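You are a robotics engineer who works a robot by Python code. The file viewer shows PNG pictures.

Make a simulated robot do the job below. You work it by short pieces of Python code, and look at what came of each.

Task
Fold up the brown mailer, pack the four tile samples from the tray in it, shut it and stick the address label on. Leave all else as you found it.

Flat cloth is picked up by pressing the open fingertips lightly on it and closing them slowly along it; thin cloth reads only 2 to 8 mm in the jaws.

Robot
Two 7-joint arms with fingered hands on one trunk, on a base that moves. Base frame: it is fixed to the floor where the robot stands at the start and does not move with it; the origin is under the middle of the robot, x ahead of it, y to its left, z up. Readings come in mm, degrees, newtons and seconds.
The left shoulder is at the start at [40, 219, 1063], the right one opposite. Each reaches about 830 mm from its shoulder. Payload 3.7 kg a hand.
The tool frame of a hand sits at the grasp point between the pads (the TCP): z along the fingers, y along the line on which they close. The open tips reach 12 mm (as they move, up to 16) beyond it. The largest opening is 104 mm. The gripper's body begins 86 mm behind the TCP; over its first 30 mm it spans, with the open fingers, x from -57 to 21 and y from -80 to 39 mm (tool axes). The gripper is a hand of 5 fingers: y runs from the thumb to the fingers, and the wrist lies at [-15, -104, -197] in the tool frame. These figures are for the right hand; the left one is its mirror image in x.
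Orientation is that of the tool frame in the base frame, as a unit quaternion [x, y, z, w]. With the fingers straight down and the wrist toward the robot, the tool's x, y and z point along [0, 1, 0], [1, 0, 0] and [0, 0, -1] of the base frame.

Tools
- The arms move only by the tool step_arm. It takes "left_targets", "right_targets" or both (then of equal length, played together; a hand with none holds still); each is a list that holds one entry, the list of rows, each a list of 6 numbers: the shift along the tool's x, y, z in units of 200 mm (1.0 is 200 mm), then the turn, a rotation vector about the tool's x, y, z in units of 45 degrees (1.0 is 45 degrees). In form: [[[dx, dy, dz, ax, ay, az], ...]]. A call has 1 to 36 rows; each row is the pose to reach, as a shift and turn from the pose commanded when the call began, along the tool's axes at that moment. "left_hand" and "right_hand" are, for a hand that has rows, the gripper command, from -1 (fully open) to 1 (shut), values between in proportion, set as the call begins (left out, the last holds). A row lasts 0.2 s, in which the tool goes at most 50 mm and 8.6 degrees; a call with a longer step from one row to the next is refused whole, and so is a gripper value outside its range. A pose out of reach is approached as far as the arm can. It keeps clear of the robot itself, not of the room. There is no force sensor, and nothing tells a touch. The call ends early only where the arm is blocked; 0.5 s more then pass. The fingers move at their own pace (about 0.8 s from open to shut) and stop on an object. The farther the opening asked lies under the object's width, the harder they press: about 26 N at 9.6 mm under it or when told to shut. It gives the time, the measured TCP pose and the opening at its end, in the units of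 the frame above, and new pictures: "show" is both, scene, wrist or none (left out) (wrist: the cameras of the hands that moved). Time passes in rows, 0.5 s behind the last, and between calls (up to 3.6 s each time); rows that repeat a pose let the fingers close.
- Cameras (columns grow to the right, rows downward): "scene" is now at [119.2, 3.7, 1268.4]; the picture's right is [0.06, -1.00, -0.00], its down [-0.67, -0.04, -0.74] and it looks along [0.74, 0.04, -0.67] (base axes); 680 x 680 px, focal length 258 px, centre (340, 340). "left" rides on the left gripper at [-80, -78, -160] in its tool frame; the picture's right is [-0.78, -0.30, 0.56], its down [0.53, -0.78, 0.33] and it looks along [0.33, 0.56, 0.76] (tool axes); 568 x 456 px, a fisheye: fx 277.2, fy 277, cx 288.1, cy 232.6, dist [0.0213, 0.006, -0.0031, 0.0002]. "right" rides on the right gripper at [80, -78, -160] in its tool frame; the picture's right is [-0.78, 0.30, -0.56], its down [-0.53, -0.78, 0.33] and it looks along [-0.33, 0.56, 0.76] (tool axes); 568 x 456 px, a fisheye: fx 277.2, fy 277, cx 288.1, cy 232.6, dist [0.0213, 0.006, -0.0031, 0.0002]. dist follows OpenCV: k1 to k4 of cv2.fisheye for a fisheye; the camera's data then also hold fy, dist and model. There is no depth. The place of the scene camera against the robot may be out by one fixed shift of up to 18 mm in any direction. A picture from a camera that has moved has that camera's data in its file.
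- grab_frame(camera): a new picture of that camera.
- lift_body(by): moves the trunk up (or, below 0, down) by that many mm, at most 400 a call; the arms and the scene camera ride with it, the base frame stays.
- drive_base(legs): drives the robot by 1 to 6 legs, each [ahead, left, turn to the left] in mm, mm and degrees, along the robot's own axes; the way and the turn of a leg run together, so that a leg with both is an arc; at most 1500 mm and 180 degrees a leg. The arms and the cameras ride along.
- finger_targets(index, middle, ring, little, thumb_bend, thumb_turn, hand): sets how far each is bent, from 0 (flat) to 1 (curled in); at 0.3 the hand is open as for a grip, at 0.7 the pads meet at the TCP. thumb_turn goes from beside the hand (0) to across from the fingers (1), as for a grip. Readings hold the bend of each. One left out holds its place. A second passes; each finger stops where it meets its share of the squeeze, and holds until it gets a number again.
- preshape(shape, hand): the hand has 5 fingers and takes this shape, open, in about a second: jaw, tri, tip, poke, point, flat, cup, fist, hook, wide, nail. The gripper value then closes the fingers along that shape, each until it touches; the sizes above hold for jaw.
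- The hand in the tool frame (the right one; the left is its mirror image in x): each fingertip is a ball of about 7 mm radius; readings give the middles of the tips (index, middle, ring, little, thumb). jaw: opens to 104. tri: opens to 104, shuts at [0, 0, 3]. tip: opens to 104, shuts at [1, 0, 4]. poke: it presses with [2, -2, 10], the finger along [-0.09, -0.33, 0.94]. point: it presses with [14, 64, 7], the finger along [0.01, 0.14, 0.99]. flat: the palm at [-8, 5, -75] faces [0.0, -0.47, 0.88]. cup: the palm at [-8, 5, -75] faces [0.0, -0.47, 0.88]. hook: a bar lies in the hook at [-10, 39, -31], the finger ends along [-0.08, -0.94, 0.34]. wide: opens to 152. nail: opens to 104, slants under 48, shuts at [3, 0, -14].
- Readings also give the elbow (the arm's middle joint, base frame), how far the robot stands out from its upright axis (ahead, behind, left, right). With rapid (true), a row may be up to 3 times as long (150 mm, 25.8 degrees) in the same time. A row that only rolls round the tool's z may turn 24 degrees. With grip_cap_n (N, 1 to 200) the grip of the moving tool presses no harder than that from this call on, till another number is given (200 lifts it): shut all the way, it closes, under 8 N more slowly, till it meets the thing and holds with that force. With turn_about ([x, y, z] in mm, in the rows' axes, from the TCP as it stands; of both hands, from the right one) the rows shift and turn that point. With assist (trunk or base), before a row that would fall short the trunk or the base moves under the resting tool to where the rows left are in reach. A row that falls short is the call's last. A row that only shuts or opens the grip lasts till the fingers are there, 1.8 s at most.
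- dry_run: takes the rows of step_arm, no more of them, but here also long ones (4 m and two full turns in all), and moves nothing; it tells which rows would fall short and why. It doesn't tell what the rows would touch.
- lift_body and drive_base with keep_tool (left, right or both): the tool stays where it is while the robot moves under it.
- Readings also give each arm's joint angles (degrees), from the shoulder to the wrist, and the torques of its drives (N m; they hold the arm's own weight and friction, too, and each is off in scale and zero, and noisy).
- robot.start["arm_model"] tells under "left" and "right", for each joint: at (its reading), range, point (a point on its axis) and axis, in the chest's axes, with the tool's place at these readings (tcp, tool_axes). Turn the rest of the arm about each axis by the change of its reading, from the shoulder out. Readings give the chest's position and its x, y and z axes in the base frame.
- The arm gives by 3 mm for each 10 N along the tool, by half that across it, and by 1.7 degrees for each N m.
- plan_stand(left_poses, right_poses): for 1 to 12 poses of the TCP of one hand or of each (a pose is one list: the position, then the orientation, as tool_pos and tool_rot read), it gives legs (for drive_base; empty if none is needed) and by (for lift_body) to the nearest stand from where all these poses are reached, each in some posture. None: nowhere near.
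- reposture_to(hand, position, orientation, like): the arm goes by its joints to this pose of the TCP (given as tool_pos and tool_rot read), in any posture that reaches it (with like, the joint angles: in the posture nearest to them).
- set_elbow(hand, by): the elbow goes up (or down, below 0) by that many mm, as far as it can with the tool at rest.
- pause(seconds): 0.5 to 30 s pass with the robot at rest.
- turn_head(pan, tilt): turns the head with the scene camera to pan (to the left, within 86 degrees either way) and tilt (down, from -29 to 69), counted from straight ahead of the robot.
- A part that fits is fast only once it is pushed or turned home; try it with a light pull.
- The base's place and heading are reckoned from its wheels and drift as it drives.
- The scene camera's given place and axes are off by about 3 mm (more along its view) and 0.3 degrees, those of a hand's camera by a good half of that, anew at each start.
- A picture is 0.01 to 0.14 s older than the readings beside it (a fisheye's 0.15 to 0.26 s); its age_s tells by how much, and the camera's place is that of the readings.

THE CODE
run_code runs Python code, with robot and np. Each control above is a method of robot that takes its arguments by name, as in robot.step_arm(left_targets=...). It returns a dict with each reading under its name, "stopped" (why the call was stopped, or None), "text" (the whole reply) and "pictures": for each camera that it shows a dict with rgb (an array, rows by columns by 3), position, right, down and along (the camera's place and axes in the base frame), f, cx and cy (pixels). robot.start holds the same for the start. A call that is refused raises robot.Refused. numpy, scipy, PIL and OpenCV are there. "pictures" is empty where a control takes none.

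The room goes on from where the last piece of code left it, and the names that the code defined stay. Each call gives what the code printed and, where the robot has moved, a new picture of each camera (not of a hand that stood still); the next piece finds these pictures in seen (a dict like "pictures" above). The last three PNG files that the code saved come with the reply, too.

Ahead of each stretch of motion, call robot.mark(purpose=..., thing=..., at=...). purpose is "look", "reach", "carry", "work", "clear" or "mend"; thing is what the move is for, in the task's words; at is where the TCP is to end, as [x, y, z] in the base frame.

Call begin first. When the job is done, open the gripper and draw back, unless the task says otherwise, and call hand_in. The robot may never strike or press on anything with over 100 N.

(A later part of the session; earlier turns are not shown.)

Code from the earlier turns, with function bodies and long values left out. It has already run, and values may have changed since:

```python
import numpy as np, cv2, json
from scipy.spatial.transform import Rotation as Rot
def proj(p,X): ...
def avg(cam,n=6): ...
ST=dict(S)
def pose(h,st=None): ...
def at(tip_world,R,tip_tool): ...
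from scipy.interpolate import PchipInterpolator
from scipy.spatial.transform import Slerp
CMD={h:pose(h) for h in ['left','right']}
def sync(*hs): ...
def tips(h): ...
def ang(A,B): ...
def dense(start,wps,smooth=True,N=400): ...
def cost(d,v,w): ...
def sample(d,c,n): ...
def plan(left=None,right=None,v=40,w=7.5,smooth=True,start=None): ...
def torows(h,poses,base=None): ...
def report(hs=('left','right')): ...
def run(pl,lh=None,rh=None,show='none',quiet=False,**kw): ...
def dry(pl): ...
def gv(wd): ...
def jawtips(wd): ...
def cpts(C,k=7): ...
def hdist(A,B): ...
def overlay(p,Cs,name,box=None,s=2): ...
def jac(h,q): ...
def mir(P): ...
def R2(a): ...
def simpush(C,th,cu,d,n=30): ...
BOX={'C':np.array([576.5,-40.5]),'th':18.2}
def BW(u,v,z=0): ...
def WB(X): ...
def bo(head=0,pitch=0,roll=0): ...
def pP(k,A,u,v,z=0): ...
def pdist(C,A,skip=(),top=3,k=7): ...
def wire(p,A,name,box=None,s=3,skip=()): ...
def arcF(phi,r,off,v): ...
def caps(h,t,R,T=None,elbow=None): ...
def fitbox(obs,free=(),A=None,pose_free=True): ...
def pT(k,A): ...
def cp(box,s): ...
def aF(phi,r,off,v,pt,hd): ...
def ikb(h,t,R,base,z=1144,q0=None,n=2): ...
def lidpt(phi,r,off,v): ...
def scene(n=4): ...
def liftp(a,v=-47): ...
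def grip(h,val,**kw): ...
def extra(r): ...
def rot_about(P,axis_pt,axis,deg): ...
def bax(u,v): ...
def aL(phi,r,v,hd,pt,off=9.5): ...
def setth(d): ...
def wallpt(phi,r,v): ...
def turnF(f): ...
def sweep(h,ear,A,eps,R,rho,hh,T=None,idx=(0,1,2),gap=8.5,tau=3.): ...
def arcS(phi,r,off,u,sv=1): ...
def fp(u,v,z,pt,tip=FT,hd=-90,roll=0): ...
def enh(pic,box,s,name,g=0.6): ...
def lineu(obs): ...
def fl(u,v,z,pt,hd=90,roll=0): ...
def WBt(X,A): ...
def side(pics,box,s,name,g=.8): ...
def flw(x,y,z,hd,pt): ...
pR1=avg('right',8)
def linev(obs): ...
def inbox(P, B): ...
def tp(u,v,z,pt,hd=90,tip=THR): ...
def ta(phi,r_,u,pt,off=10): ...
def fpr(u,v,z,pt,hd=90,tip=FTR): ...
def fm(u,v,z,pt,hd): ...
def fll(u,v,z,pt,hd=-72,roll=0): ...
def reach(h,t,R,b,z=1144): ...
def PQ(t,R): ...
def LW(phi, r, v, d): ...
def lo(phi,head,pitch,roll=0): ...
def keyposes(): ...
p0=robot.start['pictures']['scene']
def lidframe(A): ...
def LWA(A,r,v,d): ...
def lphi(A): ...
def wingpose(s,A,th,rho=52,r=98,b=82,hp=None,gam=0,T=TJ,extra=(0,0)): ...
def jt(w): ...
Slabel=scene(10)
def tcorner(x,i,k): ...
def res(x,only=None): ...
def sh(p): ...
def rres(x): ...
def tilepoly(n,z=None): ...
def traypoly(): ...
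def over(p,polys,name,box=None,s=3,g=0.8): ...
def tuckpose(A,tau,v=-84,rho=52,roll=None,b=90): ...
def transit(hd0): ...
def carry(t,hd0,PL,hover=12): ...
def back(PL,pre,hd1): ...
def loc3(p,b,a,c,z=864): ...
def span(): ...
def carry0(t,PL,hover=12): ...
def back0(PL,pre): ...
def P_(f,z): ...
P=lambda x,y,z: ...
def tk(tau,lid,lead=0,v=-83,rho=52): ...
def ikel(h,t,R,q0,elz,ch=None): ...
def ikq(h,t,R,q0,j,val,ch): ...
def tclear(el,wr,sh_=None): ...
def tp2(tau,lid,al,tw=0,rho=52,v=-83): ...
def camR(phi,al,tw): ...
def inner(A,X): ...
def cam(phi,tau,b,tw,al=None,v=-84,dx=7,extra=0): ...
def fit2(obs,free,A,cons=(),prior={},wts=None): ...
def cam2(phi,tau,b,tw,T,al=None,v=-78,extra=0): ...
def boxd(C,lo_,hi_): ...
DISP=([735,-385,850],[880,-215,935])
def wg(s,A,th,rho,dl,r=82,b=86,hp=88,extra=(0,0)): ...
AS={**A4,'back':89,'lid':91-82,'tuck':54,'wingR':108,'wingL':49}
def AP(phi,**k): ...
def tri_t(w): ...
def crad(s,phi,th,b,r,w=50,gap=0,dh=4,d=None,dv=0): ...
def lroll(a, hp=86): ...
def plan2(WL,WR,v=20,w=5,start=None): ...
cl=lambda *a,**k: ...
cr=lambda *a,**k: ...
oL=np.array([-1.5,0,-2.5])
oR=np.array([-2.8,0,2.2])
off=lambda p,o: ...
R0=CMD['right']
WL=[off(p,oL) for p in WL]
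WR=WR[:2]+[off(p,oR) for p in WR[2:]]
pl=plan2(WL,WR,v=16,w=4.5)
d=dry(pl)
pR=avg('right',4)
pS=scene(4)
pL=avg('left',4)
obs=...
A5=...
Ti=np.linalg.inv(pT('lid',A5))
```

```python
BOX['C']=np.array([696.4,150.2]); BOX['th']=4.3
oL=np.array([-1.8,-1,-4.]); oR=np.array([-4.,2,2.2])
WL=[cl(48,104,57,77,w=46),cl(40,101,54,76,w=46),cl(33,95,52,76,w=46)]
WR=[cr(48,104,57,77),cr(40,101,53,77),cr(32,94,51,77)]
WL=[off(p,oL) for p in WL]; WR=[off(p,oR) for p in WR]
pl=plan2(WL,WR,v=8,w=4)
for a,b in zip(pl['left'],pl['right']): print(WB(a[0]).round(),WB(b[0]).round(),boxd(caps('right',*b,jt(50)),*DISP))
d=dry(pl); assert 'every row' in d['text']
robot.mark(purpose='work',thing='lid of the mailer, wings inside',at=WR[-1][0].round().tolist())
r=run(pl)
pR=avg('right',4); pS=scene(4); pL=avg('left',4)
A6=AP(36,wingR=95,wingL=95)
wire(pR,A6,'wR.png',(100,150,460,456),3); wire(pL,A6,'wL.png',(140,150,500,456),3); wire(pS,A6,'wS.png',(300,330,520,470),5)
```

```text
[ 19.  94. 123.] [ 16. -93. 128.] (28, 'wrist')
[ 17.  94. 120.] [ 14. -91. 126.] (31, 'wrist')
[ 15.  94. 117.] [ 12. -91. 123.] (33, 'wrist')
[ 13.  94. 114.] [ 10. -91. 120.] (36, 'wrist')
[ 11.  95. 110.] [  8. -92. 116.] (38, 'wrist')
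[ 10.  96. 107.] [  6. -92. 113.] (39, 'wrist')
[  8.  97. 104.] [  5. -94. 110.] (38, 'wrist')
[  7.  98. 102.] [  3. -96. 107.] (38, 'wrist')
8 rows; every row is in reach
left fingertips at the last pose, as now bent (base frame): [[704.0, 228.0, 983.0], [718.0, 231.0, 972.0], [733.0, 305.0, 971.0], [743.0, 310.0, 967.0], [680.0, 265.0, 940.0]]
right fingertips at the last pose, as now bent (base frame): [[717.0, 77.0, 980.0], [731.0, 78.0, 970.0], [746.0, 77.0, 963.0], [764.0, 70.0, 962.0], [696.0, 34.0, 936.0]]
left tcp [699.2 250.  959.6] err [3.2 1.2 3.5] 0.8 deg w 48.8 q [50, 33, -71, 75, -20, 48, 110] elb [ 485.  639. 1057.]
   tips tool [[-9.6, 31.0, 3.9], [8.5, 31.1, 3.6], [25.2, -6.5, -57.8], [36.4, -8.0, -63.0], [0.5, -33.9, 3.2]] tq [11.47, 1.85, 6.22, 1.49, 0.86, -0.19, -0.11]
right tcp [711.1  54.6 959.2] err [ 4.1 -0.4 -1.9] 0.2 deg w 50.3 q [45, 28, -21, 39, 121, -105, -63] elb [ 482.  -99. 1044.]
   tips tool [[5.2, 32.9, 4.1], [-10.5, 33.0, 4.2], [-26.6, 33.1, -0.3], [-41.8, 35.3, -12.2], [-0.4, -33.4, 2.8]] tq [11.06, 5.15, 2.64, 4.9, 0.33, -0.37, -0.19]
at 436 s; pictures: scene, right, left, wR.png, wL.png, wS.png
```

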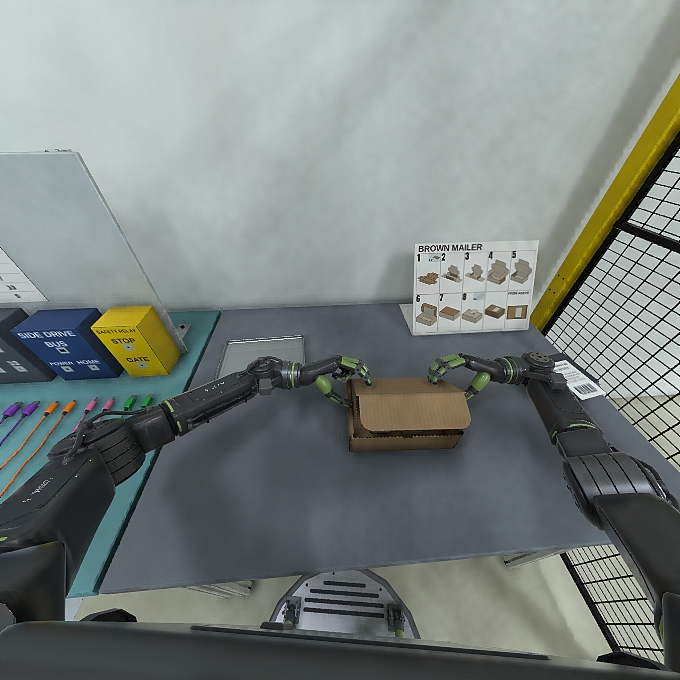

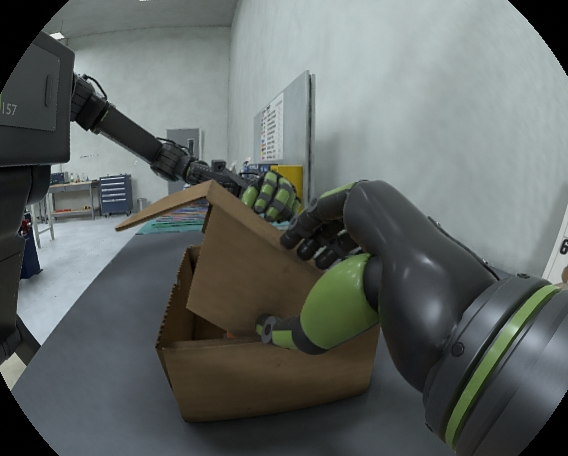

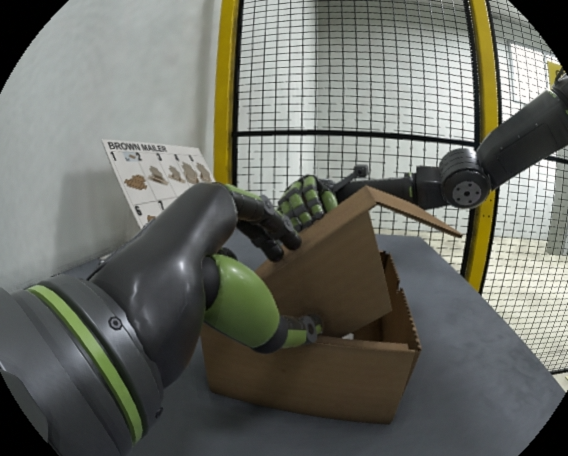

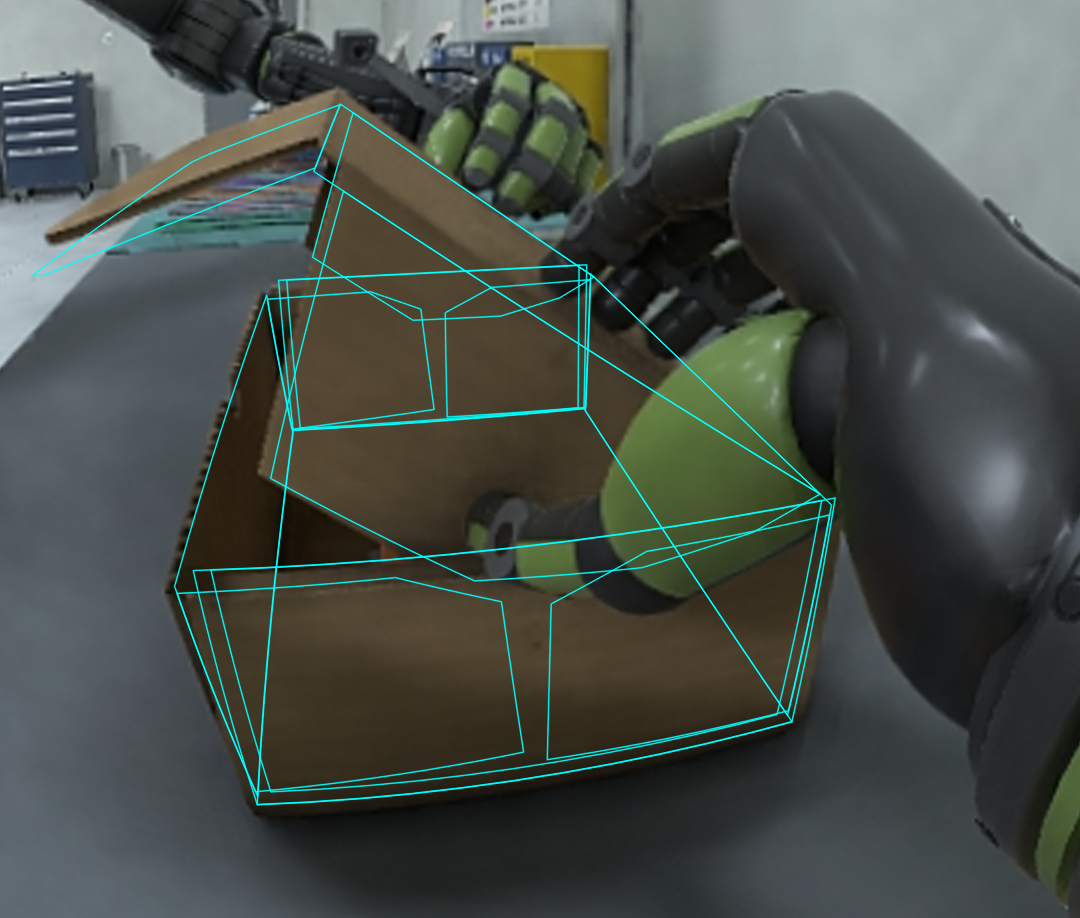

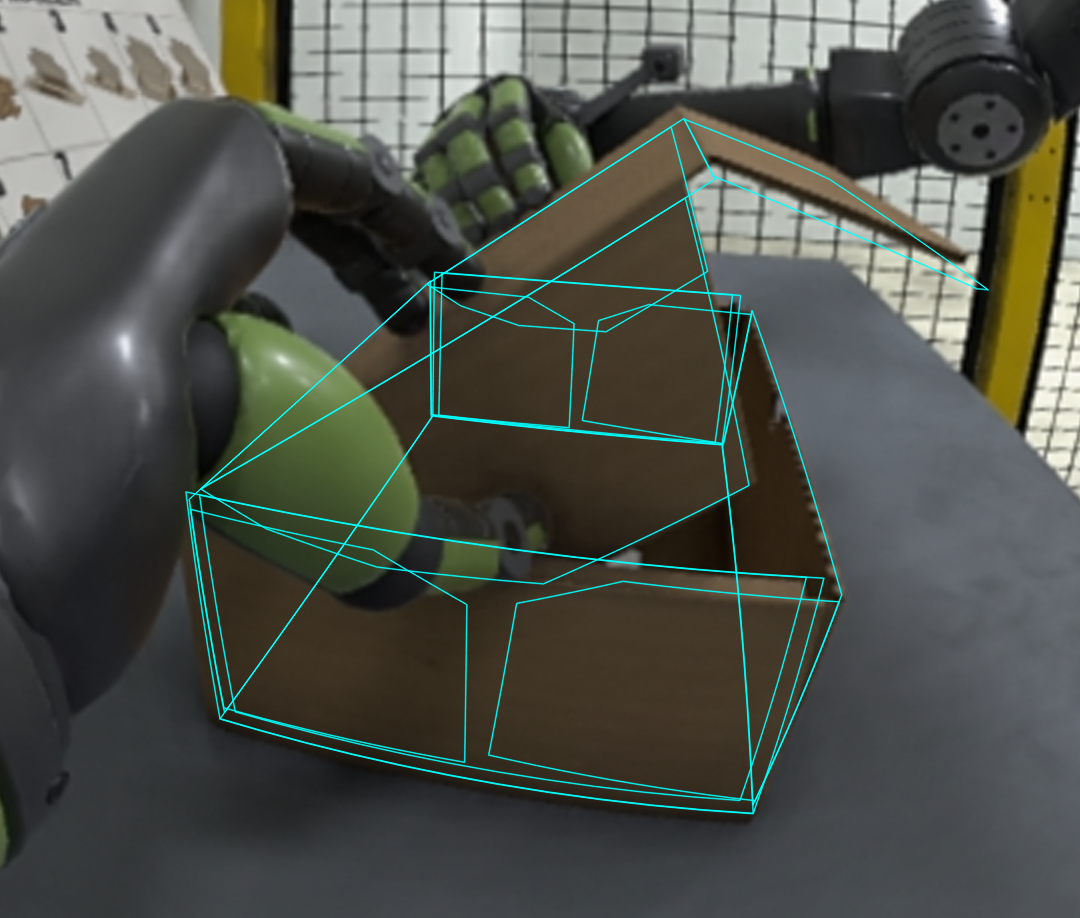

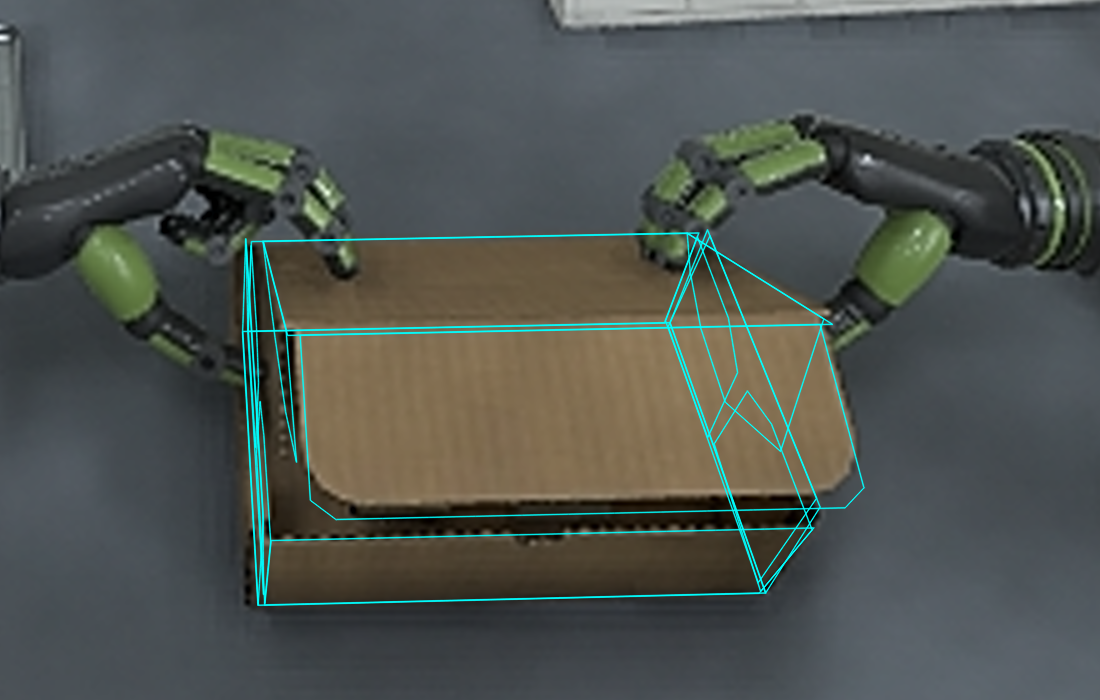

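```python
obs=[(pS,(349.4,451.2),'base',(-76,118,-2.5)),(pS,(453,448.8),'base',(-76,-118,-2.5)),
 (pR,(213,180.5),'lid',(299,109,-2.5)),(pR,(186.5,307),'wingR',(271,-174,-1.2)),(pR,(115.5,229.5),'tuck',(367,-96,-1.2)),(pR,(155.7,346.5),'front',(-149,-115,-2.5)),(pR,(184.5,421),'base',(-76,-118,-2.5)),(pR,(207,195),'lid',(299,-109,-1.2)),
 (pL,(366.7,185.5),'lid',(299,-109,-2.5)),(pL,(392,311),'wingL',(271,174,-1.2)),(pL,(461.5,235),'tuck',(367,96,-1.2)),(pL,(420.5,348.5),'front',(-149,115,-2.5)),(pL,(391.5,423),'base',(-76,118,-2.5))]
A6=fit2(obs,('lid','tuck','wingL','wingR','back','front'),A6,prior={'back':(89,1.5),'front':(87,2)})
print(lphi(A6)); Ti=np.linalg.inv(pT('lid',A6))
for h in('left','right'): print(h,[((Ti@np.r_[x,1])[:3]-[151,0,0]).round(1) for x in tips(h)[[0,1,4]]], WB(tips(h)[4]).round())
AS={**AS,**{k:A6[k] for k in('back','front','wingL','wingR','tuck')}}
def fR(p,psi=0,gam=0):
    R=bo(psi,p); return Rot.from_rotvec(R[:,1]*np.radians(gam)).as_matrix()@R
def fcr(phi,tau,rho,p,v0=-25,w=47,psi=-20,gam=0,push=0):
    A=AP(phi,tuck=tau); T=tri_t(w)*[-1,1,1]; R=fR(p,psi,gam); X=pP('tuck',A,299+rho,v0,-10+push); t=at(X,R,T[4])
    Ti=np.linalg.inv(pT('lid',A)); F=[((Ti@np.r_[t+R@T[i],1])[:3]-[151,0,0]).round() for i in(0,1)]
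    return (t,R),A,F,WB(X).round()
CR=caps('right',*pose('right'),elbow=ST['right_elbow'])
ql=np.array(ST['left_joint angles'])
for psi,gam in((-20,0),(-35,0),(0,-25),(0,25)):
  print(psi,gam)
  for phi,tau,rho,p in((37,50,46,28),(36,80,44,27),(34,106,42,26),(19,102,42,39)):
    (t,R),A,F,X=fcr(phi,tau,rho,p,psi=psi,gam=gam); q,e,mg,el,wr=ikb('left',t,R,(234.4,262.4,0),z=1228,q0=ql,n=1)
    C=caps('left',t,R,tri_t(47)); print(' ',phi,tau,WB(t).round(),F,X,q.round(),round(e,1),wr.round(),el.round(),hdist(C,CR)[0],pdist(C,A,top=3))
```

```text
C [695.3 149.5] th 4.1 {'lid': 52.2, 'tuck': 56.7, 'wingL': 85.7, 'wingR': 89.2, 'back': 89.1, 'front': 87.3} res [ 1.8  0.  -0.4  0.3  3.2 -2.  -0.4 -0.1 -2.   1.5 -0.2 -1.5 -0.7 -1.2
  1.9  0.6 -2.  -2.2 -0.3  0.   2.9  0.5  0.1 -1.2 -0.9 -0.8  0.1  0.2]
38.61083888831098
left [array([80.7, 78. , -4.4]), array([62.6, 78. , -5. ]), array([ 69.4, 118.2,  46.3])] [ -6. 118.  82.]
right [array([ 78.3, -71.8,  -3.5]), array([ 62.6, -71.6,  -4.2]), array([  70.2, -114.7,   46.8])] [  -7. -115.   82.]
-20 0
  37 50 [-63. -34. 181.] [array([163., -52., -24.]), array([158., -36., -27.])] [-88. -25. 163.] [ 40.  -8. -70. 114. -20. -98.  53.] 0.0 [ 461.  176. 1161.] [477. 417. 994.] 73.5 [(-0.5, 'tuck', 'th'), (18.3, 'lid', 'f0'), (57.5, 'wingR', 'f0')]
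  36 80 [-56. -34. 156.] [array([142., -53., -10.]), array([137., -36., -14.])] [-81. -25. 139.] [ 39.  -6. -71. 112. -19. -95.  56.] 0.0 [ 470.  176. 1138.] [476. 429. 991.] 51.5 [(-0.5, 'tuck', 'th'), (-0.1, 'lid', 'f0'), (49.7, 'wingR', 'f0')]
  34 106 [-43. -34. 138.] [array([119., -53.,  -7.]), array([114., -36., -10.])] [-68. -25. 121.] [ 41.  -4. -72. 109. -16. -92.  58.] 0.0 [ 486.  176. 1123.] [483. 440. 994.] 31.0 [(-3.0, 'lid', 'f0'), (-0.5, 'tuck', 'th'), (40.4, 'front', 'th')]
  19 102 [-57. -33. 105.] [array([121., -50.,  -7.]), array([115., -33.,  -9.])] [-78. -25.  83.] [ 22.  -2. -72. 108. -43. -75.  58.] 0.0 [ 448.  184. 1047.] [397. 451. 938.] 42.4 [(-2.5, 'lid', 'f0'), (-0.5, 'tuck', 'th'), (1.0, 'front', 'th')]
-35 0
  37 50 [-67. -40. 181.] [array([170., -64., -18.]), array([162., -49., -25.])] [-88. -25. 163.] [ 64.   4. -84. 118.   5. -87.  72.] 0.0 [ 481.  213. 1161.] [ 559.  487. 1091.] 73.3 [(-0.5, 'tuck', 'th'), (18.4, 'lid', 'f1'), (48.8, 'wingR', 'f0')]
  36 80 [-59. -40. 156.] [array([149., -65.,  -5.]), array([140., -50., -11.])] [-81. -25. 139.] [ 55.   4. -80. 116.   1. -83.  65.] 0.0 [ 490.  212. 1138.] [ 536.  488. 1050.] 51.3 [(-5.2, 'lid', 'f0'), (-4.2, 'tuck', 'f0'), (37.9, 'wingR', 'f0')]
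  34 106 [-46. -40. 138.] [array([127., -65.,  -2.]), array([118., -50.,  -8.])] [-68. -25. 121.] [ 53.   5. -79. 112.   0. -80.  63.] 0.0 [ 505.  211. 1123.] [ 529.  492. 1041.] 31.1 [(-8.0, 'lid', 'f0'), (-0.5, 'tuck', 'th'), (36.7, 'wingR', 'f0')]
  19 102 [-59. -38. 105.] [array([129., -61.,  -5.]), array([119., -46.,  -8.])] [-78. -25.  83.] [ 28.   7. -73. 113. -28. -63.  55.] 0.0 [ 470.  226. 1047.] [428. 500. 952.] 42.2 [(-5.2, 'lid', 'f0'), (-0.5, 'tuck', 'th'), (1.0, 'front', 'th')]
0 -25
  37 50 [-62. -24. 181.] [array([162., -33., -29.]), array([155., -17., -26.])] [-88. -25. 163.] [ 30.  -5. -67. 119. -27. -90.  70.] 0.0 [ 456.  206. 1138.] [439. 439. 961.] 79.6 [(-0.5, 'tuck', 'th'), (16.8, 'lid', 'f1'), (75.9, 'wingR', 'f0')]
  36 80 [-54. -24. 155.] [array([140., -33., -15.]), array([133., -17., -12.])] [-81. -25. 139.] [ 29.  -3. -67. 117. -27. -86.  72.] 0.0 [ 465.  207. 1116.] [432. 450. 955.] 58.3 [(-0.5, 'tuck', 'th'), (2.0, 'lid', 'f1'), (56.5, 'front', 'th')]
  34 106 [-41. -24. 137.] [array([117., -33., -13.]), array([111., -17.,  -9.])] [-68. -25. 121.] [ 30.  -1. -67. 114. -25. -84.  75.] 0.0 [ 480.  208. 1101.] [439. 461. 959.] 40.3 [(-2.5, 'lid', 'p3'), (-0.7, 'tuck', 'p3'), (40.4, 'front', 'th')]
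  19 102 [-55. -24. 105.] [array([119., -33., -11.]), array([112., -17.,  -7.])] [-78. -25.  83.] [ 18.   2. -70. 110. -48. -69.  79.] 0.0 [ 446.  205. 1027.] [376. 473. 928.] 47.5 [(-2.6, 'lid', 'p3'), (-1.0, 'tuck', 'p3'), (1.0, 'front', 'th')]
0 25
  37 50 [-62. -26. 181.] [array([155., -33., -26.]), array([162., -17., -29.])] [-88. -25. 163.] [  37.  -23.  -74.   91.  -47. -115.   46.] 32.8 [ 455.   77. 1133.] [ 448.  341. 1005.] 10.5 [(-0.5, 'tuck', 'th'), (16.8, 'lid', 'f0'), (74.0, 'wingR', 'f0')]
  36 80 [-54. -26. 155.] [array([133., -33., -12.]), array([140., -17., -15.])] [-81. -25. 139.] [  38.  -23.  -74.   87.  -44. -115.   50.] 25.1 [ 466.   69. 1117.] [ 451.  341. 1007.] 0.4 [(-0.5, 'tuck', 'th'), (2.0, 'lid', 'f0'), (56.5, 'front', 'th')]
  34 106 [-41. -26. 137.] [array([111., -33.,  -9.]), array([117., -17., -13.])] [-68. -25. 121.] [  41.  -23.  -75.   82.  -37. -115.   54.] 18.3 [ 483.   62. 1107.] [ 463.  341. 1018.] -0.9 [(-1.3, 'lid', 'f0'), (-0.5, 'tuck', 'th'), (40.4, 'front', 'th')]
  19 102 [-55. -26. 105.] [array([112., -33.,  -7.]), array([119., -17., -11.])] [-78. -25.  83.] [  37.  -23.  -85.   76.  -47. -115.   65.] 9.4 [ 448.   49. 1037.] [ 444.  340. 1002.] 1.3 [(-2.6, 'lid', 'f0'), (-0.5, 'tuck', 'th'), (1.0, 'front', 'th')]
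at 436 s; pictures: none, as the robot has not moved
```

```python
KW=dict(psi=-14,gam=-11,v0=-25)
AS['tuck']=56
Hh=fcr(37.5,56,46,28,**KW)[0]; Hh=(Hh[0]+[-2,0,13],Hh[1])
Ra=CMD['left'][1]; sl=Slerp([0,1],Rot.from_matrix([Ra,Hh[1]])); S_=lambda f:sl(f).as_matrix()
print(ang(Ra,Hh[1]),WB(Hh[0]).round())
WL=[(BW(5,126,126),S_(0.02)),(BW(-18,138,172),S_(0.22)),(BW(-50,95,212),S_(0.55)),(BW(-62,25,212),S_(0.85)),Hh]
pl=plan(left=WL,v=34,w=7.5); A=AP(37.5); q=ql.copy()
for i,(t,R) in enumerate(pl['left']):
    C=caps('left',t,R,tri_t(47)); q,e,mg,el,wr=ikb('left',t,R,(234.4,262.4,0),z=1228,q0=q,n=1)
    print(i,WB(t).round(),pdist(C,A,top=2),hdist(C,CR)[0],q.round(),el.round())
d=dry(pl); print(d['text'][:100])
for phi,tau,rho,p in((37,56,46,28),(36,80,44,27),(34,106,42,26),(19,102,42,39)):
    (t,R),A,F,X=fcr(phi,tau,rho,p,**KW); C=caps('left',t,R,tri_t(47)); print(phi,tau,F,X,pdist(C,A,top=3))
```

```text
69.18693326274263 [-63. -31. 191.]
0 [  8. 110. 110.] [(-2.7, 'lid', 'f0'), (3.2, 'outL', 'th')] 145.0 [ 56.  36. -81.  77.  -9.  46. 104.] [ 496.  655. 1081.]
1 [  4. 127. 129.] [(10.6, 'lid', 'f0'), (12.4, 'wingL', 'f0')] 163.1 [ 58.  41. -82.  83.  -7.  43. 105.] [ 488.  677. 1098.]
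2 [ -7. 135. 154.] [(23.6, 'lid', 'f0'), (24.6, 'wingL', 'f0')] 175.4 [ 63.  48. -87.  96.  -4.  31. 105.] [ 474.  707. 1127.]
3 [-18. 138. 172.] [(31.7, 'lid', 'f0'), (32.7, 'wingL', 'f0')] 184.3 [ 70.  53. -93. 107.   1.  18. 102.] [ 465.  726. 1156.]
4 [-29. 133. 188.] [(30.6, 'lid', 'th'), (31.5, 'wingL', 'th')] 186.5 [ 77.  56. -99. 117.  24.   4.  82.] [ 462.  734. 1181.]
5 [-39. 119. 203.] [(27.3, 'lid', 'th'), (27.6, 'tuck', 'th')] 182.1 [ 42.  49. -55. 126.  57. -28.  37.] [ 430.  711. 1073.]
6 [-48. 101. 211.] [(26.8, 'tuck', 'th'), (32.0, 'lid', 'th')] 173.2 [ 39.  41. -50. 132.  39. -43.  50.] [ 439.  681. 1044.]
7 [-53.  83. 212.] [(28.4, 'tuck', 'th'), (37.1, 'lid', 'th')] 160.3 [ 44.  37. -57. 135.  24. -55.  63.] [ 465.  658. 1046.]
8 [-58.  61. 212.] [(30.3, 'tuck', 'th'), (41.5, 'lid', 'th')] 145.4 [ 51.  30. -66. 135.  14. -69.  72.] [ 499.  624. 1055.]
9 [-61.  36. 212.] [(31.8, 'tuck', 'th'), (45.1, 'lid', 'th')] 129.5 [ 58.  21. -74. 133.   8. -82.  79.] [ 533.  577. 1072.]
10 [-63.   6. 208.] [(28.7, 'tuck', 'th'), (42.7, 'lid', 'f1')] 110.1 [ 62.  11. -80. 127.   4. -93.  84.] [ 554.  523. 1086.]
11 [-63. -18. 197.] [(18.4, 'tuck', 'th'), (32.0, 'lid', 'f1')] 91.1 [ 47.  -0. -71. 121.  -9. -97.  67.] [ 507.  463. 1015.]
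12 [-63. -31. 191.] [(12.5, 'tuck', 'th'), (26.0, 'lid', 'f1')] 81.9 [ 42.  -4. -70. 118. -15. -97.  64.] [ 490.  440. 1001.]
13 rows; every row is in reach
left fingertips at the last pose, as now bent (base frame): [[662.0, 102.0, 1063.0], [666.0, 119.0, 1060.0], [612.0, 156.0, 1092.0], [612.0, 170.0, 1095.0], [607.0, 120.0, 1032.0]]
every row is in reach
left fingertips at the last pose, as now bent (base frame): [[662.0, 102.0, 10
37 56 [array([159., -47., -22.]), array([153., -30., -23.])] [-88. -25. 159.] [(-0.5, 'tuck', 'th'), (13.9, 'lid', 'f1'), (60.8, 'wingR', 'f0')]
36 80 [array([141., -47., -12.]), array([135., -30., -13.])] [-81. -25. 139.] [(-0.5, 'tuck', 'th'), (2.3, 'lid', 'f0'), (55.6, 'wingR', 'f0')]
34 106 [array([119., -47.,  -9.]), array([112., -30., -10.])] [-68. -25. 121.] [(-0.7, 'lid', 'f0'), (-0.5, 'tuck', 'th'), (40.4, 'front', 'th')]
19 102 [array([120., -45.,  -9.]), array([113., -29.,  -9.])] [-78. -25.  83.] [(-1.3, 'lid', 'f1'), (-0.5, 'tuck', 'th'), (1.0, 'front', 'th')]
at 436 s; pictures: scene
```

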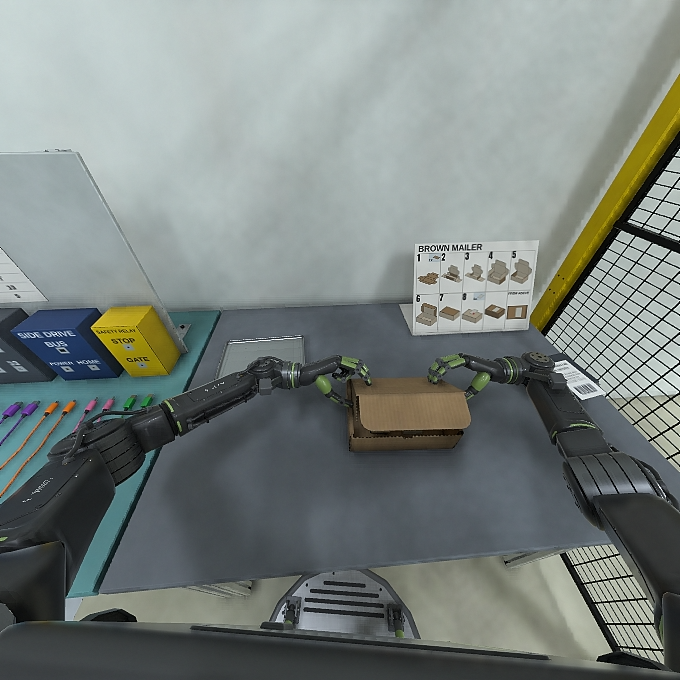

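```python
robot.mark(purpose='reach',thing='tuck flap of the mailer',at=Hh[0].round().tolist())
r=run(pl); report(['right'])
pR=avg('right',4); pS=scene(4); pL=avg('left',4)
A7=AP(37.5)
wire(pR,A7,'wR.png',(60,100,460,456),3); wire(pL,A7,'wL.png',None,2)
```

```text
left tcp [ 636.4  115.7 1050.6] err [2.1 1.3 5.8] 0.4 deg w 49.9 q [103, -4, -111, 119, 28, -89, 128] elb [ 581.  442. 1294.]
   tips tool [[-9.2, 32.2, 3.7], [8.9, 31.9, 4.4], [24.7, -7.3, -55.5], [35.8, -8.2, -62.2], [-0.5, -32.5, 2.7]] tq [10.0, 2.67, 6.15, -2.25, -0.9, -0.91, -0.08]
right tcp [711.8  51.9 959.8] err [ 4.8 -3.1 -1.3] 0.2 deg w 50.1 q [45, 28, -21, 40, 121, -105, -62] elb [ 480. -101. 1043.]
   tips tool [[6.0, 31.5, 3.8], [-10.7, 32.0, 4.2], [-26.6, 33.1, -0.3], [-41.8, 35.3, -12.2], [-0.4, -33.4, 2.8]] tq [10.99, 5.1, 2.02, 4.91, 0.16, -0.6, -0.17]
at 440 s; pictures: scene, left, wR.png, wL.png
```

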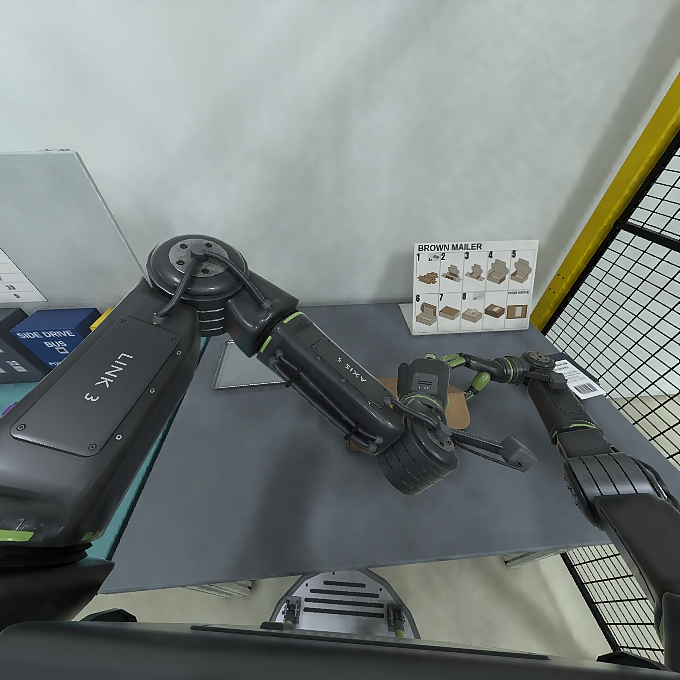

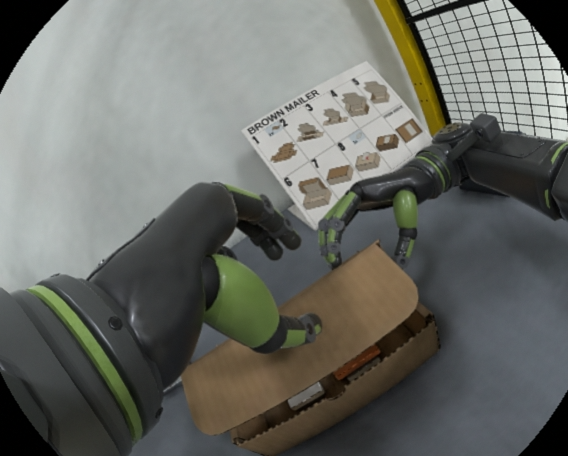

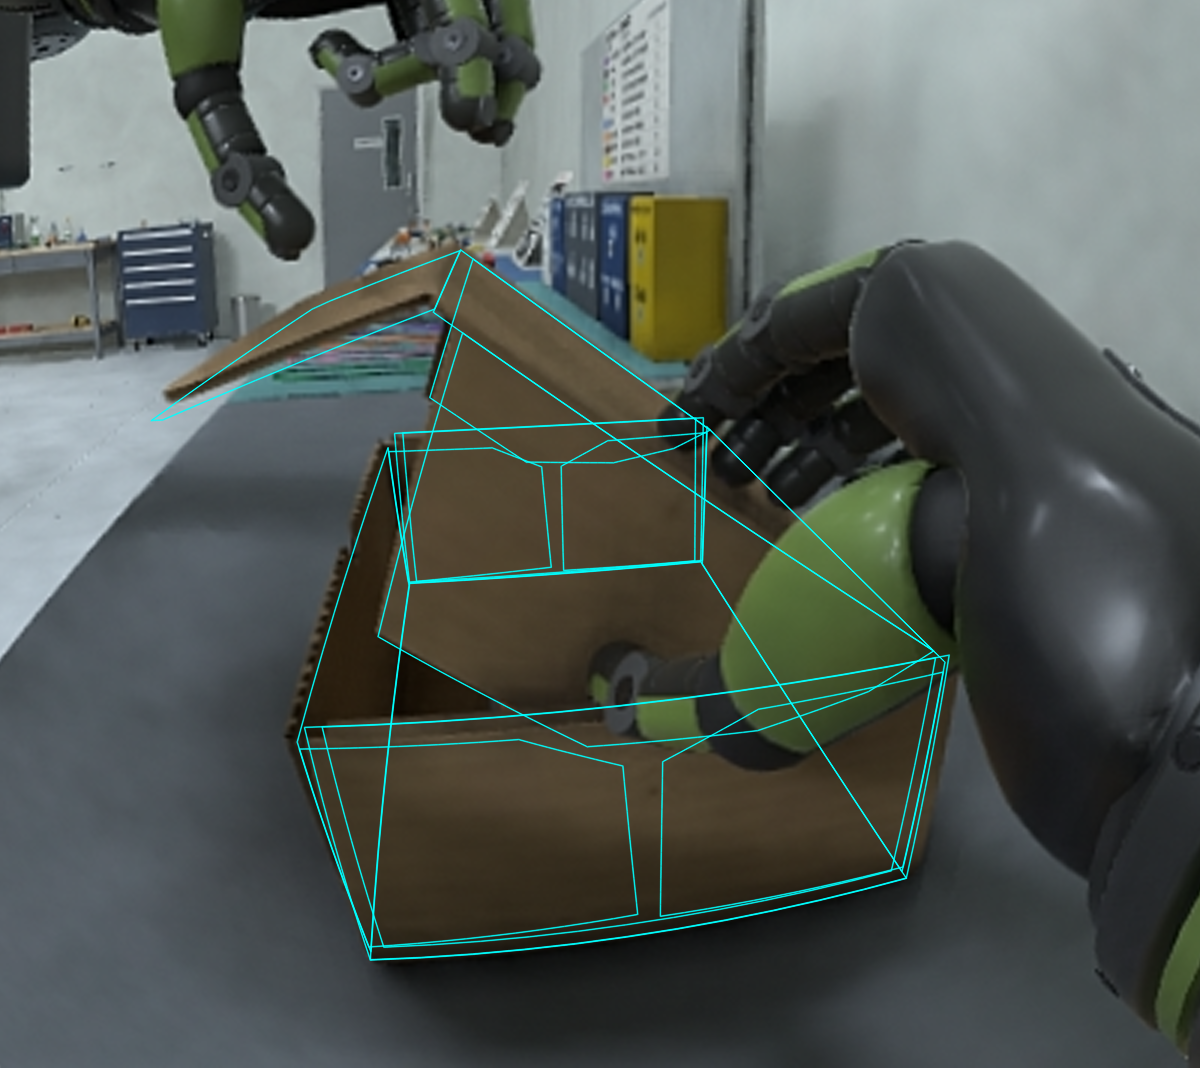

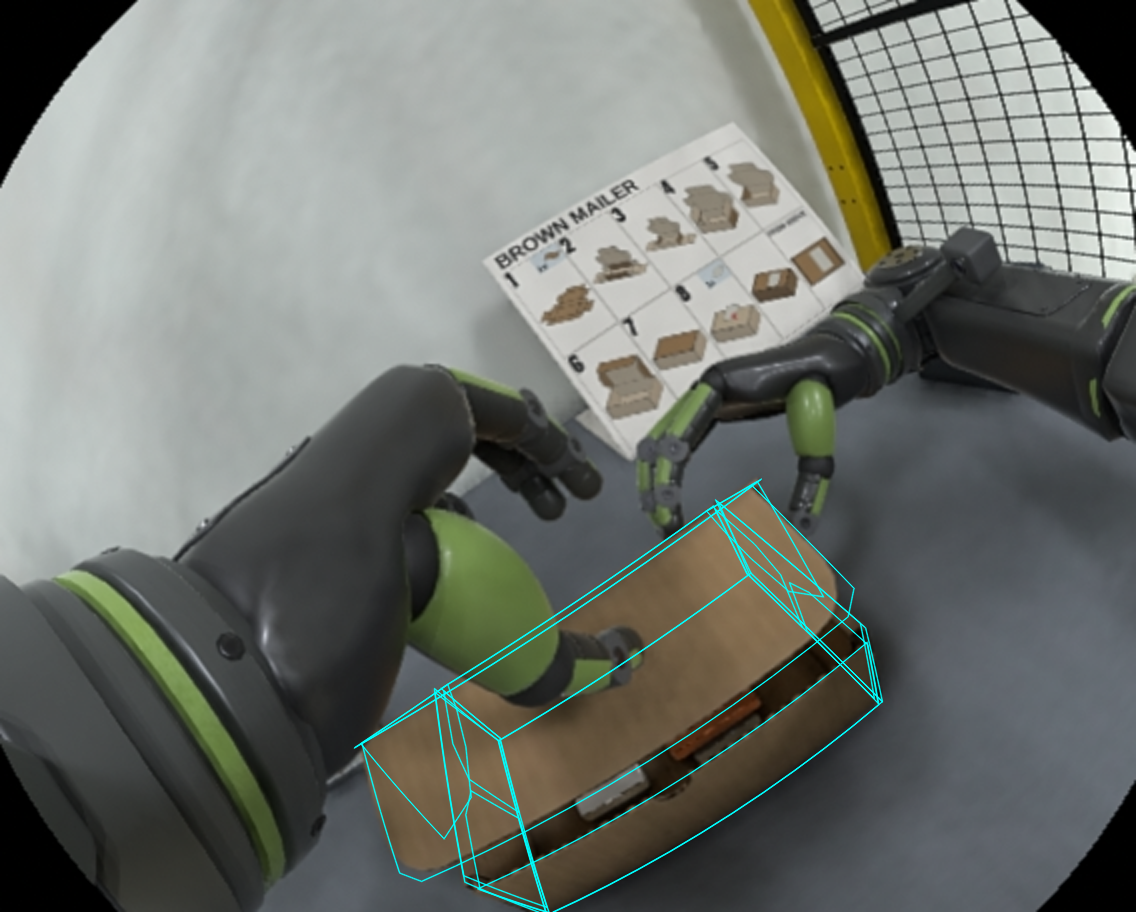

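```python
oL=np.array([-2.,-1,-5]); KW=dict(psi=-14,gam=-11,v0=-25,w=49)
SQ=[(37.5,58,45,28,0),(36.5,80,44,27,1),(35,98,42,26,2),(33,108,42,26,3),(28,108,42,29,3)]
WL=[]
for phi,tau,rho,p,pu in SQ:
    P_,A,F,X=fcr(phi,tau,rho,p,push=pu,**KW); WL.append(off(P_,oL)); print(F,X,hdist(caps('left',*P_,tri_t(49)),CR))
pl=plan(left=WL,v=10,w=4); d=dry(pl); assert 'every row' in d['text']
robot.mark(purpose='work',thing='tuck flap of the mailer',at=WL[-1][0].round().tolist())
r=run(pl); report(['right'])
pR=avg('right',4); pL=avg('left',4)
A7=AP(28,tuck=107)
wire(pR,A7,'wR.png',(60,100,460,456),3); wire(pL,A7,'wL.png',None,2)
```

```text
[array([157., -47., -24.]), array([151., -31., -25.])] [-86. -25. 159.] (69.6, 'f0', 'f0')
[array([140., -48., -14.]), array([133., -31., -15.])] [-80. -25. 139.] (51.7, 'f0', 'f0')
[array([123., -48., -12.]), array([116., -31., -13.])] [-70. -25. 126.] (36.1, 'f0', 'f0')
[array([113., -48., -12.]), array([106., -31., -12.])] [-65. -25. 117.] (27.5, 'f0', 'f0')
[array([111., -47., -11.]), array([104., -31., -11.])] [-68. -25. 104.] (27.9, 'f0', 'f0')
10 rows; every row is in reach
left fingertips at the last pose, as now bent (base frame): [[682.0, 101.0, 992.0], [687.0, 118.0, 988.0], [632.0, 156.0, 1017.0], [631.0, 168.0, 1021.0], [628.0, 120.0, 959.0]]
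left tcp [653.9 114.9 978.2] err [-0.3  0.2  6.1] 0.5 deg w 51.3 q [85, -1, -112, 112, 11, -89, 121] elb [ 589.  457. 1190.]
   tips tool [[-9.2, 32.2, 3.7], [8.9, 31.9, 4.4], [24.7, -7.3, -55.5], [35.8, -8.2, -62.2], [-0.7, -34.5, 2.1]] tq [10.58, 1.41, 5.57, -2.4, -0.91, -1.19, -0.24]
right tcp [711.6  51.9 958.4] err [ 4.6 -3.1 -2.7] 0.4 deg w 49.6 q [45, 29, -23, 40, 123, -104, -63] elb [ 478. -101. 1048.]
   tips tool [[6.0, 31.5, 3.8], [-10.7, 32.0, 4.2], [-26.6, 33.1, -0.3], [-41.8, 35.3, -12.2], [-0.4, -33.4, 2.8]] tq [11.53, 4.2, 2.72, 5.57, 0.55, -0.31, -0.12]
at 443 s; pictures: scene, left, wR.png, wL.png
```

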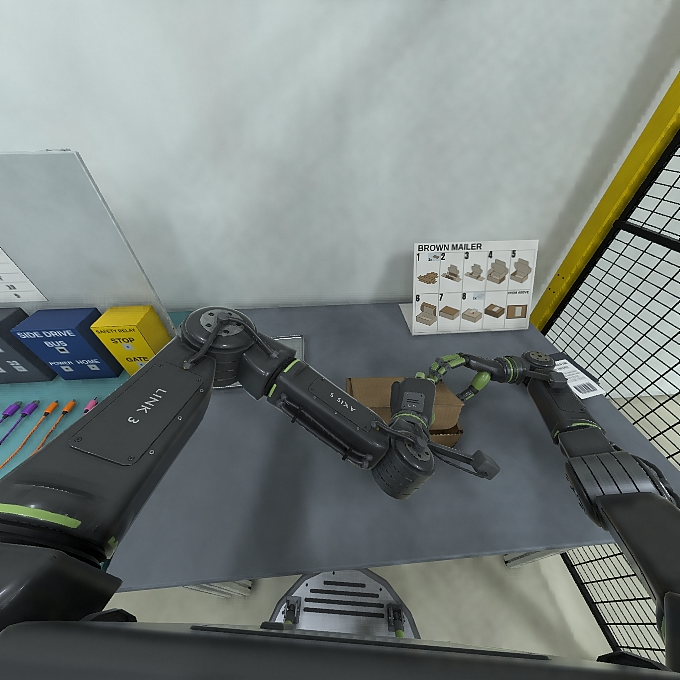

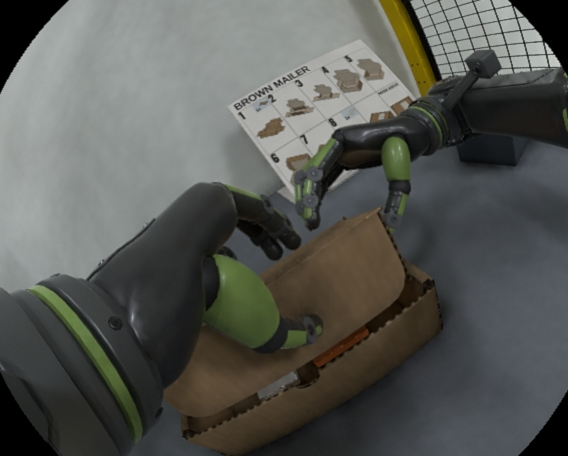

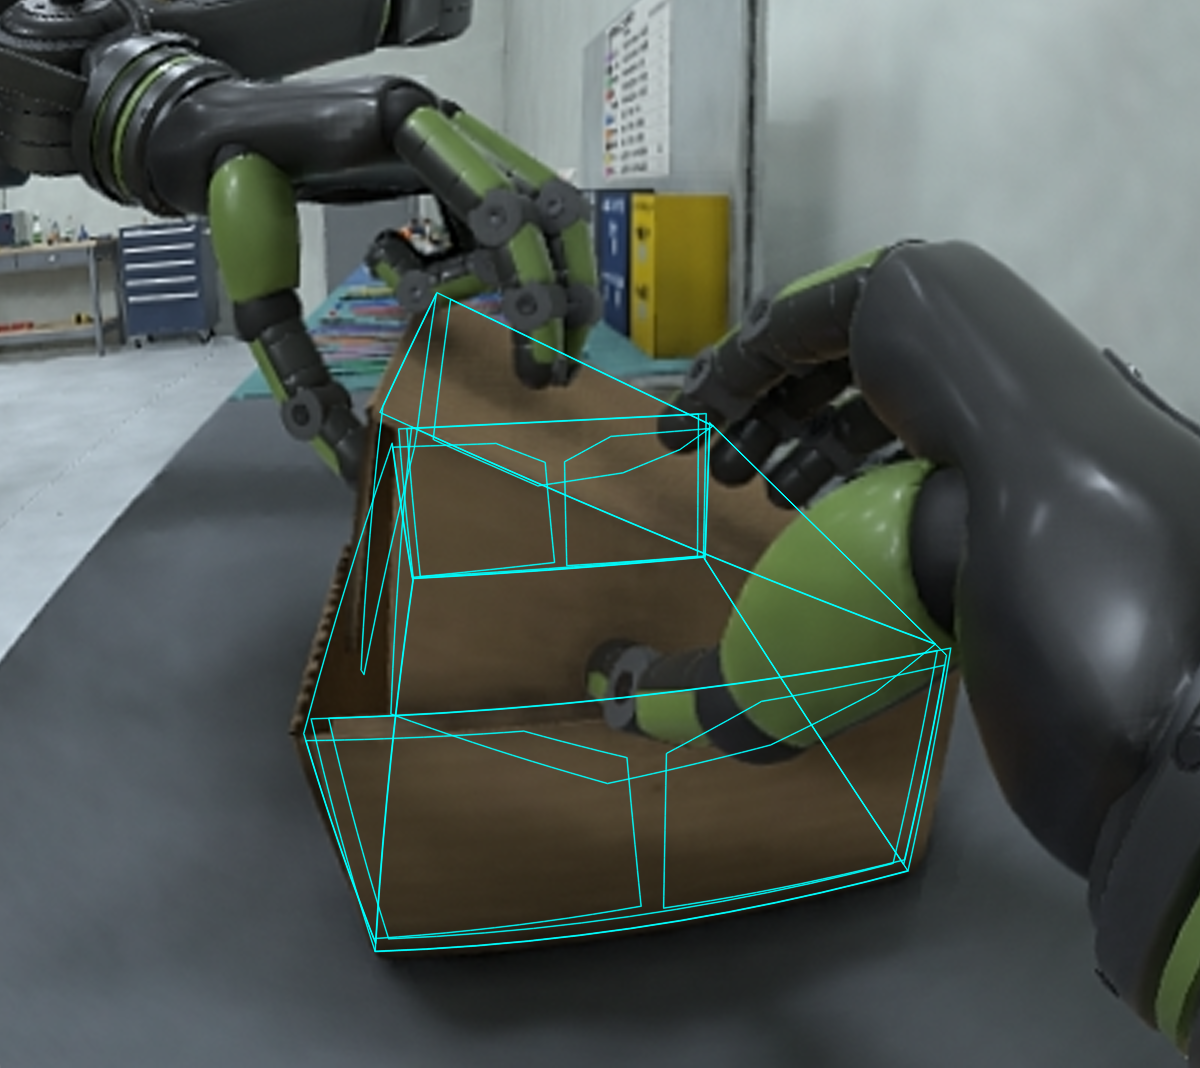

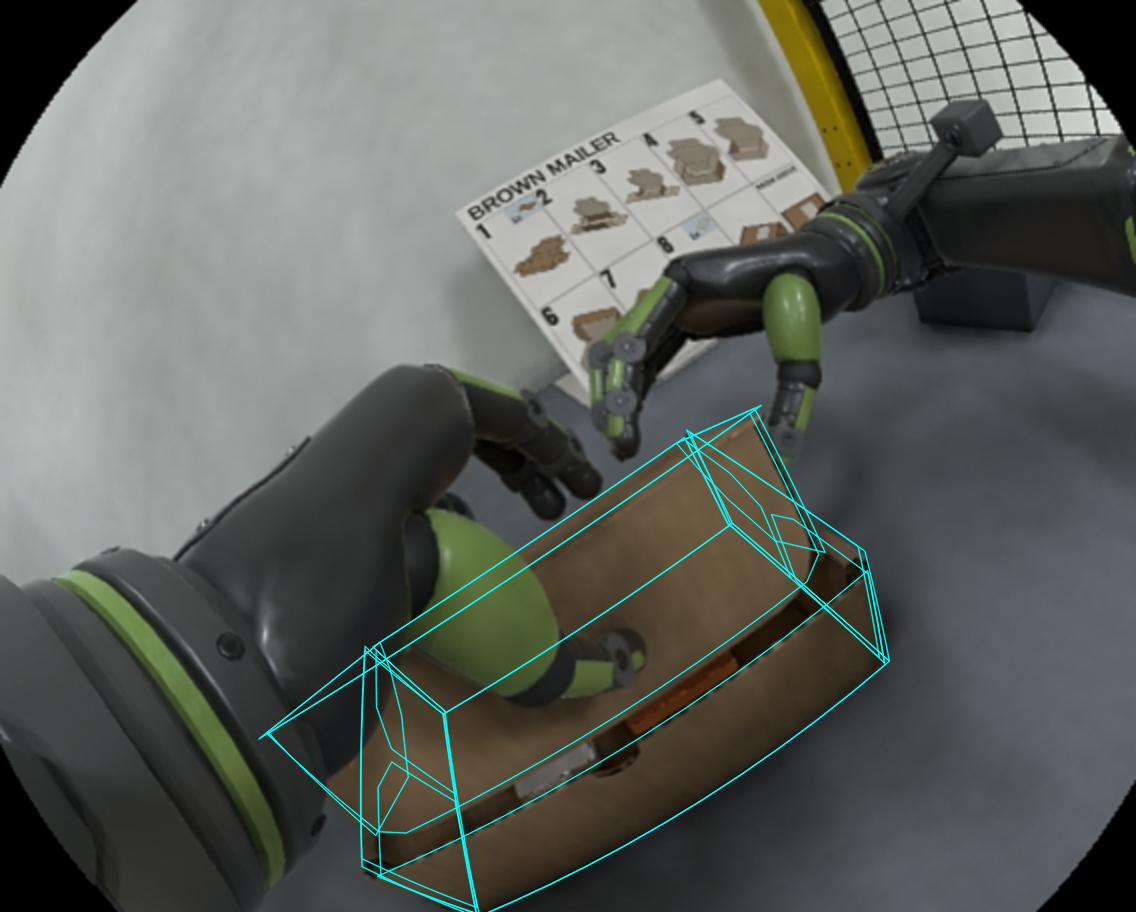

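```python
G=globals(); Lc=np.array([790,-290,925.])
for k,v in list(G.items()):
    if isinstance(v,dict) and 'rgb' in v and 'position' in v:
        try:
            uv=proj(v,Lc); dist=np.linalg.norm(Lc-v['position']); front=(Lc-v['position'])@v['along']>0
            if front and 0<uv[0]<v['rgb'].shape[1] and 0<uv[1]<v['rgb'].shape[0]: print(k,v['rgb'].shape[1],np.round(v['position']),uv.round(),round(dist))
        except Exception as e: print(k,e)
```

```text
ps 680 [ 106.   10. 1358.] [452. 299.] 863
pL 568 [ 496.   95. 1093.] [503. 111.] 513
pS 680 [ 340.  272. 1442.] [570. 379.] 886
pL1 568 [ 444.  236. 1006.] [284. 194.] 634
Rp 568 [ 443. -216. 1067.] [461. 394.] 382
L1 568 [ 501.   81. 1065.] [128. 190.] 491
pR1 568 [ 494. -481. 1094.] [434. 223.] 391
pl_ 568 [429. 340. 943.] [240. 232.] 726
pL0 568 [ 386.  -30. 1037.] [291.  27.] 493
pR0 568 [ 495. -483. 1094.] [434. 222.] 391
pR2 568 [ 495. -484. 1094.] [433. 221.] 392
p0 680 [ 119.    4. 1268.] [460. 274.] 809
Lp 568 [ 476.   20. 1007.] [ 92. 210.] 449
S2 680 [ 338.  273. 1357.] [591. 356.] 842
L2 568 [ 618.  453. 1113.] [211.  49.] 786
S3 680 [ 340.  274. 1358.] [592. 357.] 842
L3 568 [ 819.  524. 1103.] [381. 321.] 834
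S4 680 [ 340.  273. 1357.] [592. 356.] 841
L4 568 [ 819.  523. 1103.] [381. 321.] 833
S5 680 [ 338.  273. 1358.] [591. 357.] 843
L5 568 [ 874.  448. 1103.] [371. 311.] 764
S6 680 [ 337.  274. 1358.] [591. 356.] 843
L6 568 [ 796.  441. 1114.] [356. 286.] 755
S7 680 [ 338.  274. 1358.] [591. 356.] 843
L7 568 [ 736.  446. 1084.] [359. 280.] 755
S8 680 [ 340.  274. 1356.] [592. 356.] 840
L8 568 [ 729.  485. 1089.] [381. 319.] 794
S9 680 [ 339.  274. 1358.] [591. 356.] 842
L9 568 [ 734.  594. 1092.] [396. 329.] 902
S10 680 [ 337.  275. 1357.] [591. 356.] 843
Slabel 680 [ 337.  275. 1357.] [591. 356.] 843
S11 680 [ 337.  275. 1357.] [591. 356.] 843
L11 568 [ 669.  599. 1073.] [387. 309.] 909
S12 680 [ 337.  275. 1357.] [591. 356.] 843
L12 568 [ 665.  545. 1084.] [378. 308.] 859
S13 680 [ 338.  275. 1356.] [591. 356.] 842
Sc 680 [ 339.  274. 1357.] [591. 356.] 841
Lb2 568 [ 733.  693. 1020.] [170.  41.] 989
S14 680 [ 339.  274. 1358.] [591. 356.] 841
Lor 568 [ 734.  694. 1036.] [174.  43.] 991
S15 680 [ 339.  271. 1355.] [591. 355.] 838
S16 680 [ 339.  271. 1359.] [590. 356.] 840
S17 680 [ 339.  273. 1356.] [591. 356.] 841
S18 680 [ 340.  273. 1358.] [591. 356.] 841
S19 680 [ 339.  272. 1358.] [590. 356.] 841
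at 443 s; pictures: none, as the robot has not moved
```

```python
enh(Slabel,(520,315,645,400),9,'a.png',g=0.8)
enh(p0,(420,240,500,310),12,'b.png',g=0.8)
enh(pR1,(380,170,490,280),9,'c.png',g=0.8)
```

```text
at 443 s; pictures: a.png, b.png, c.png
```

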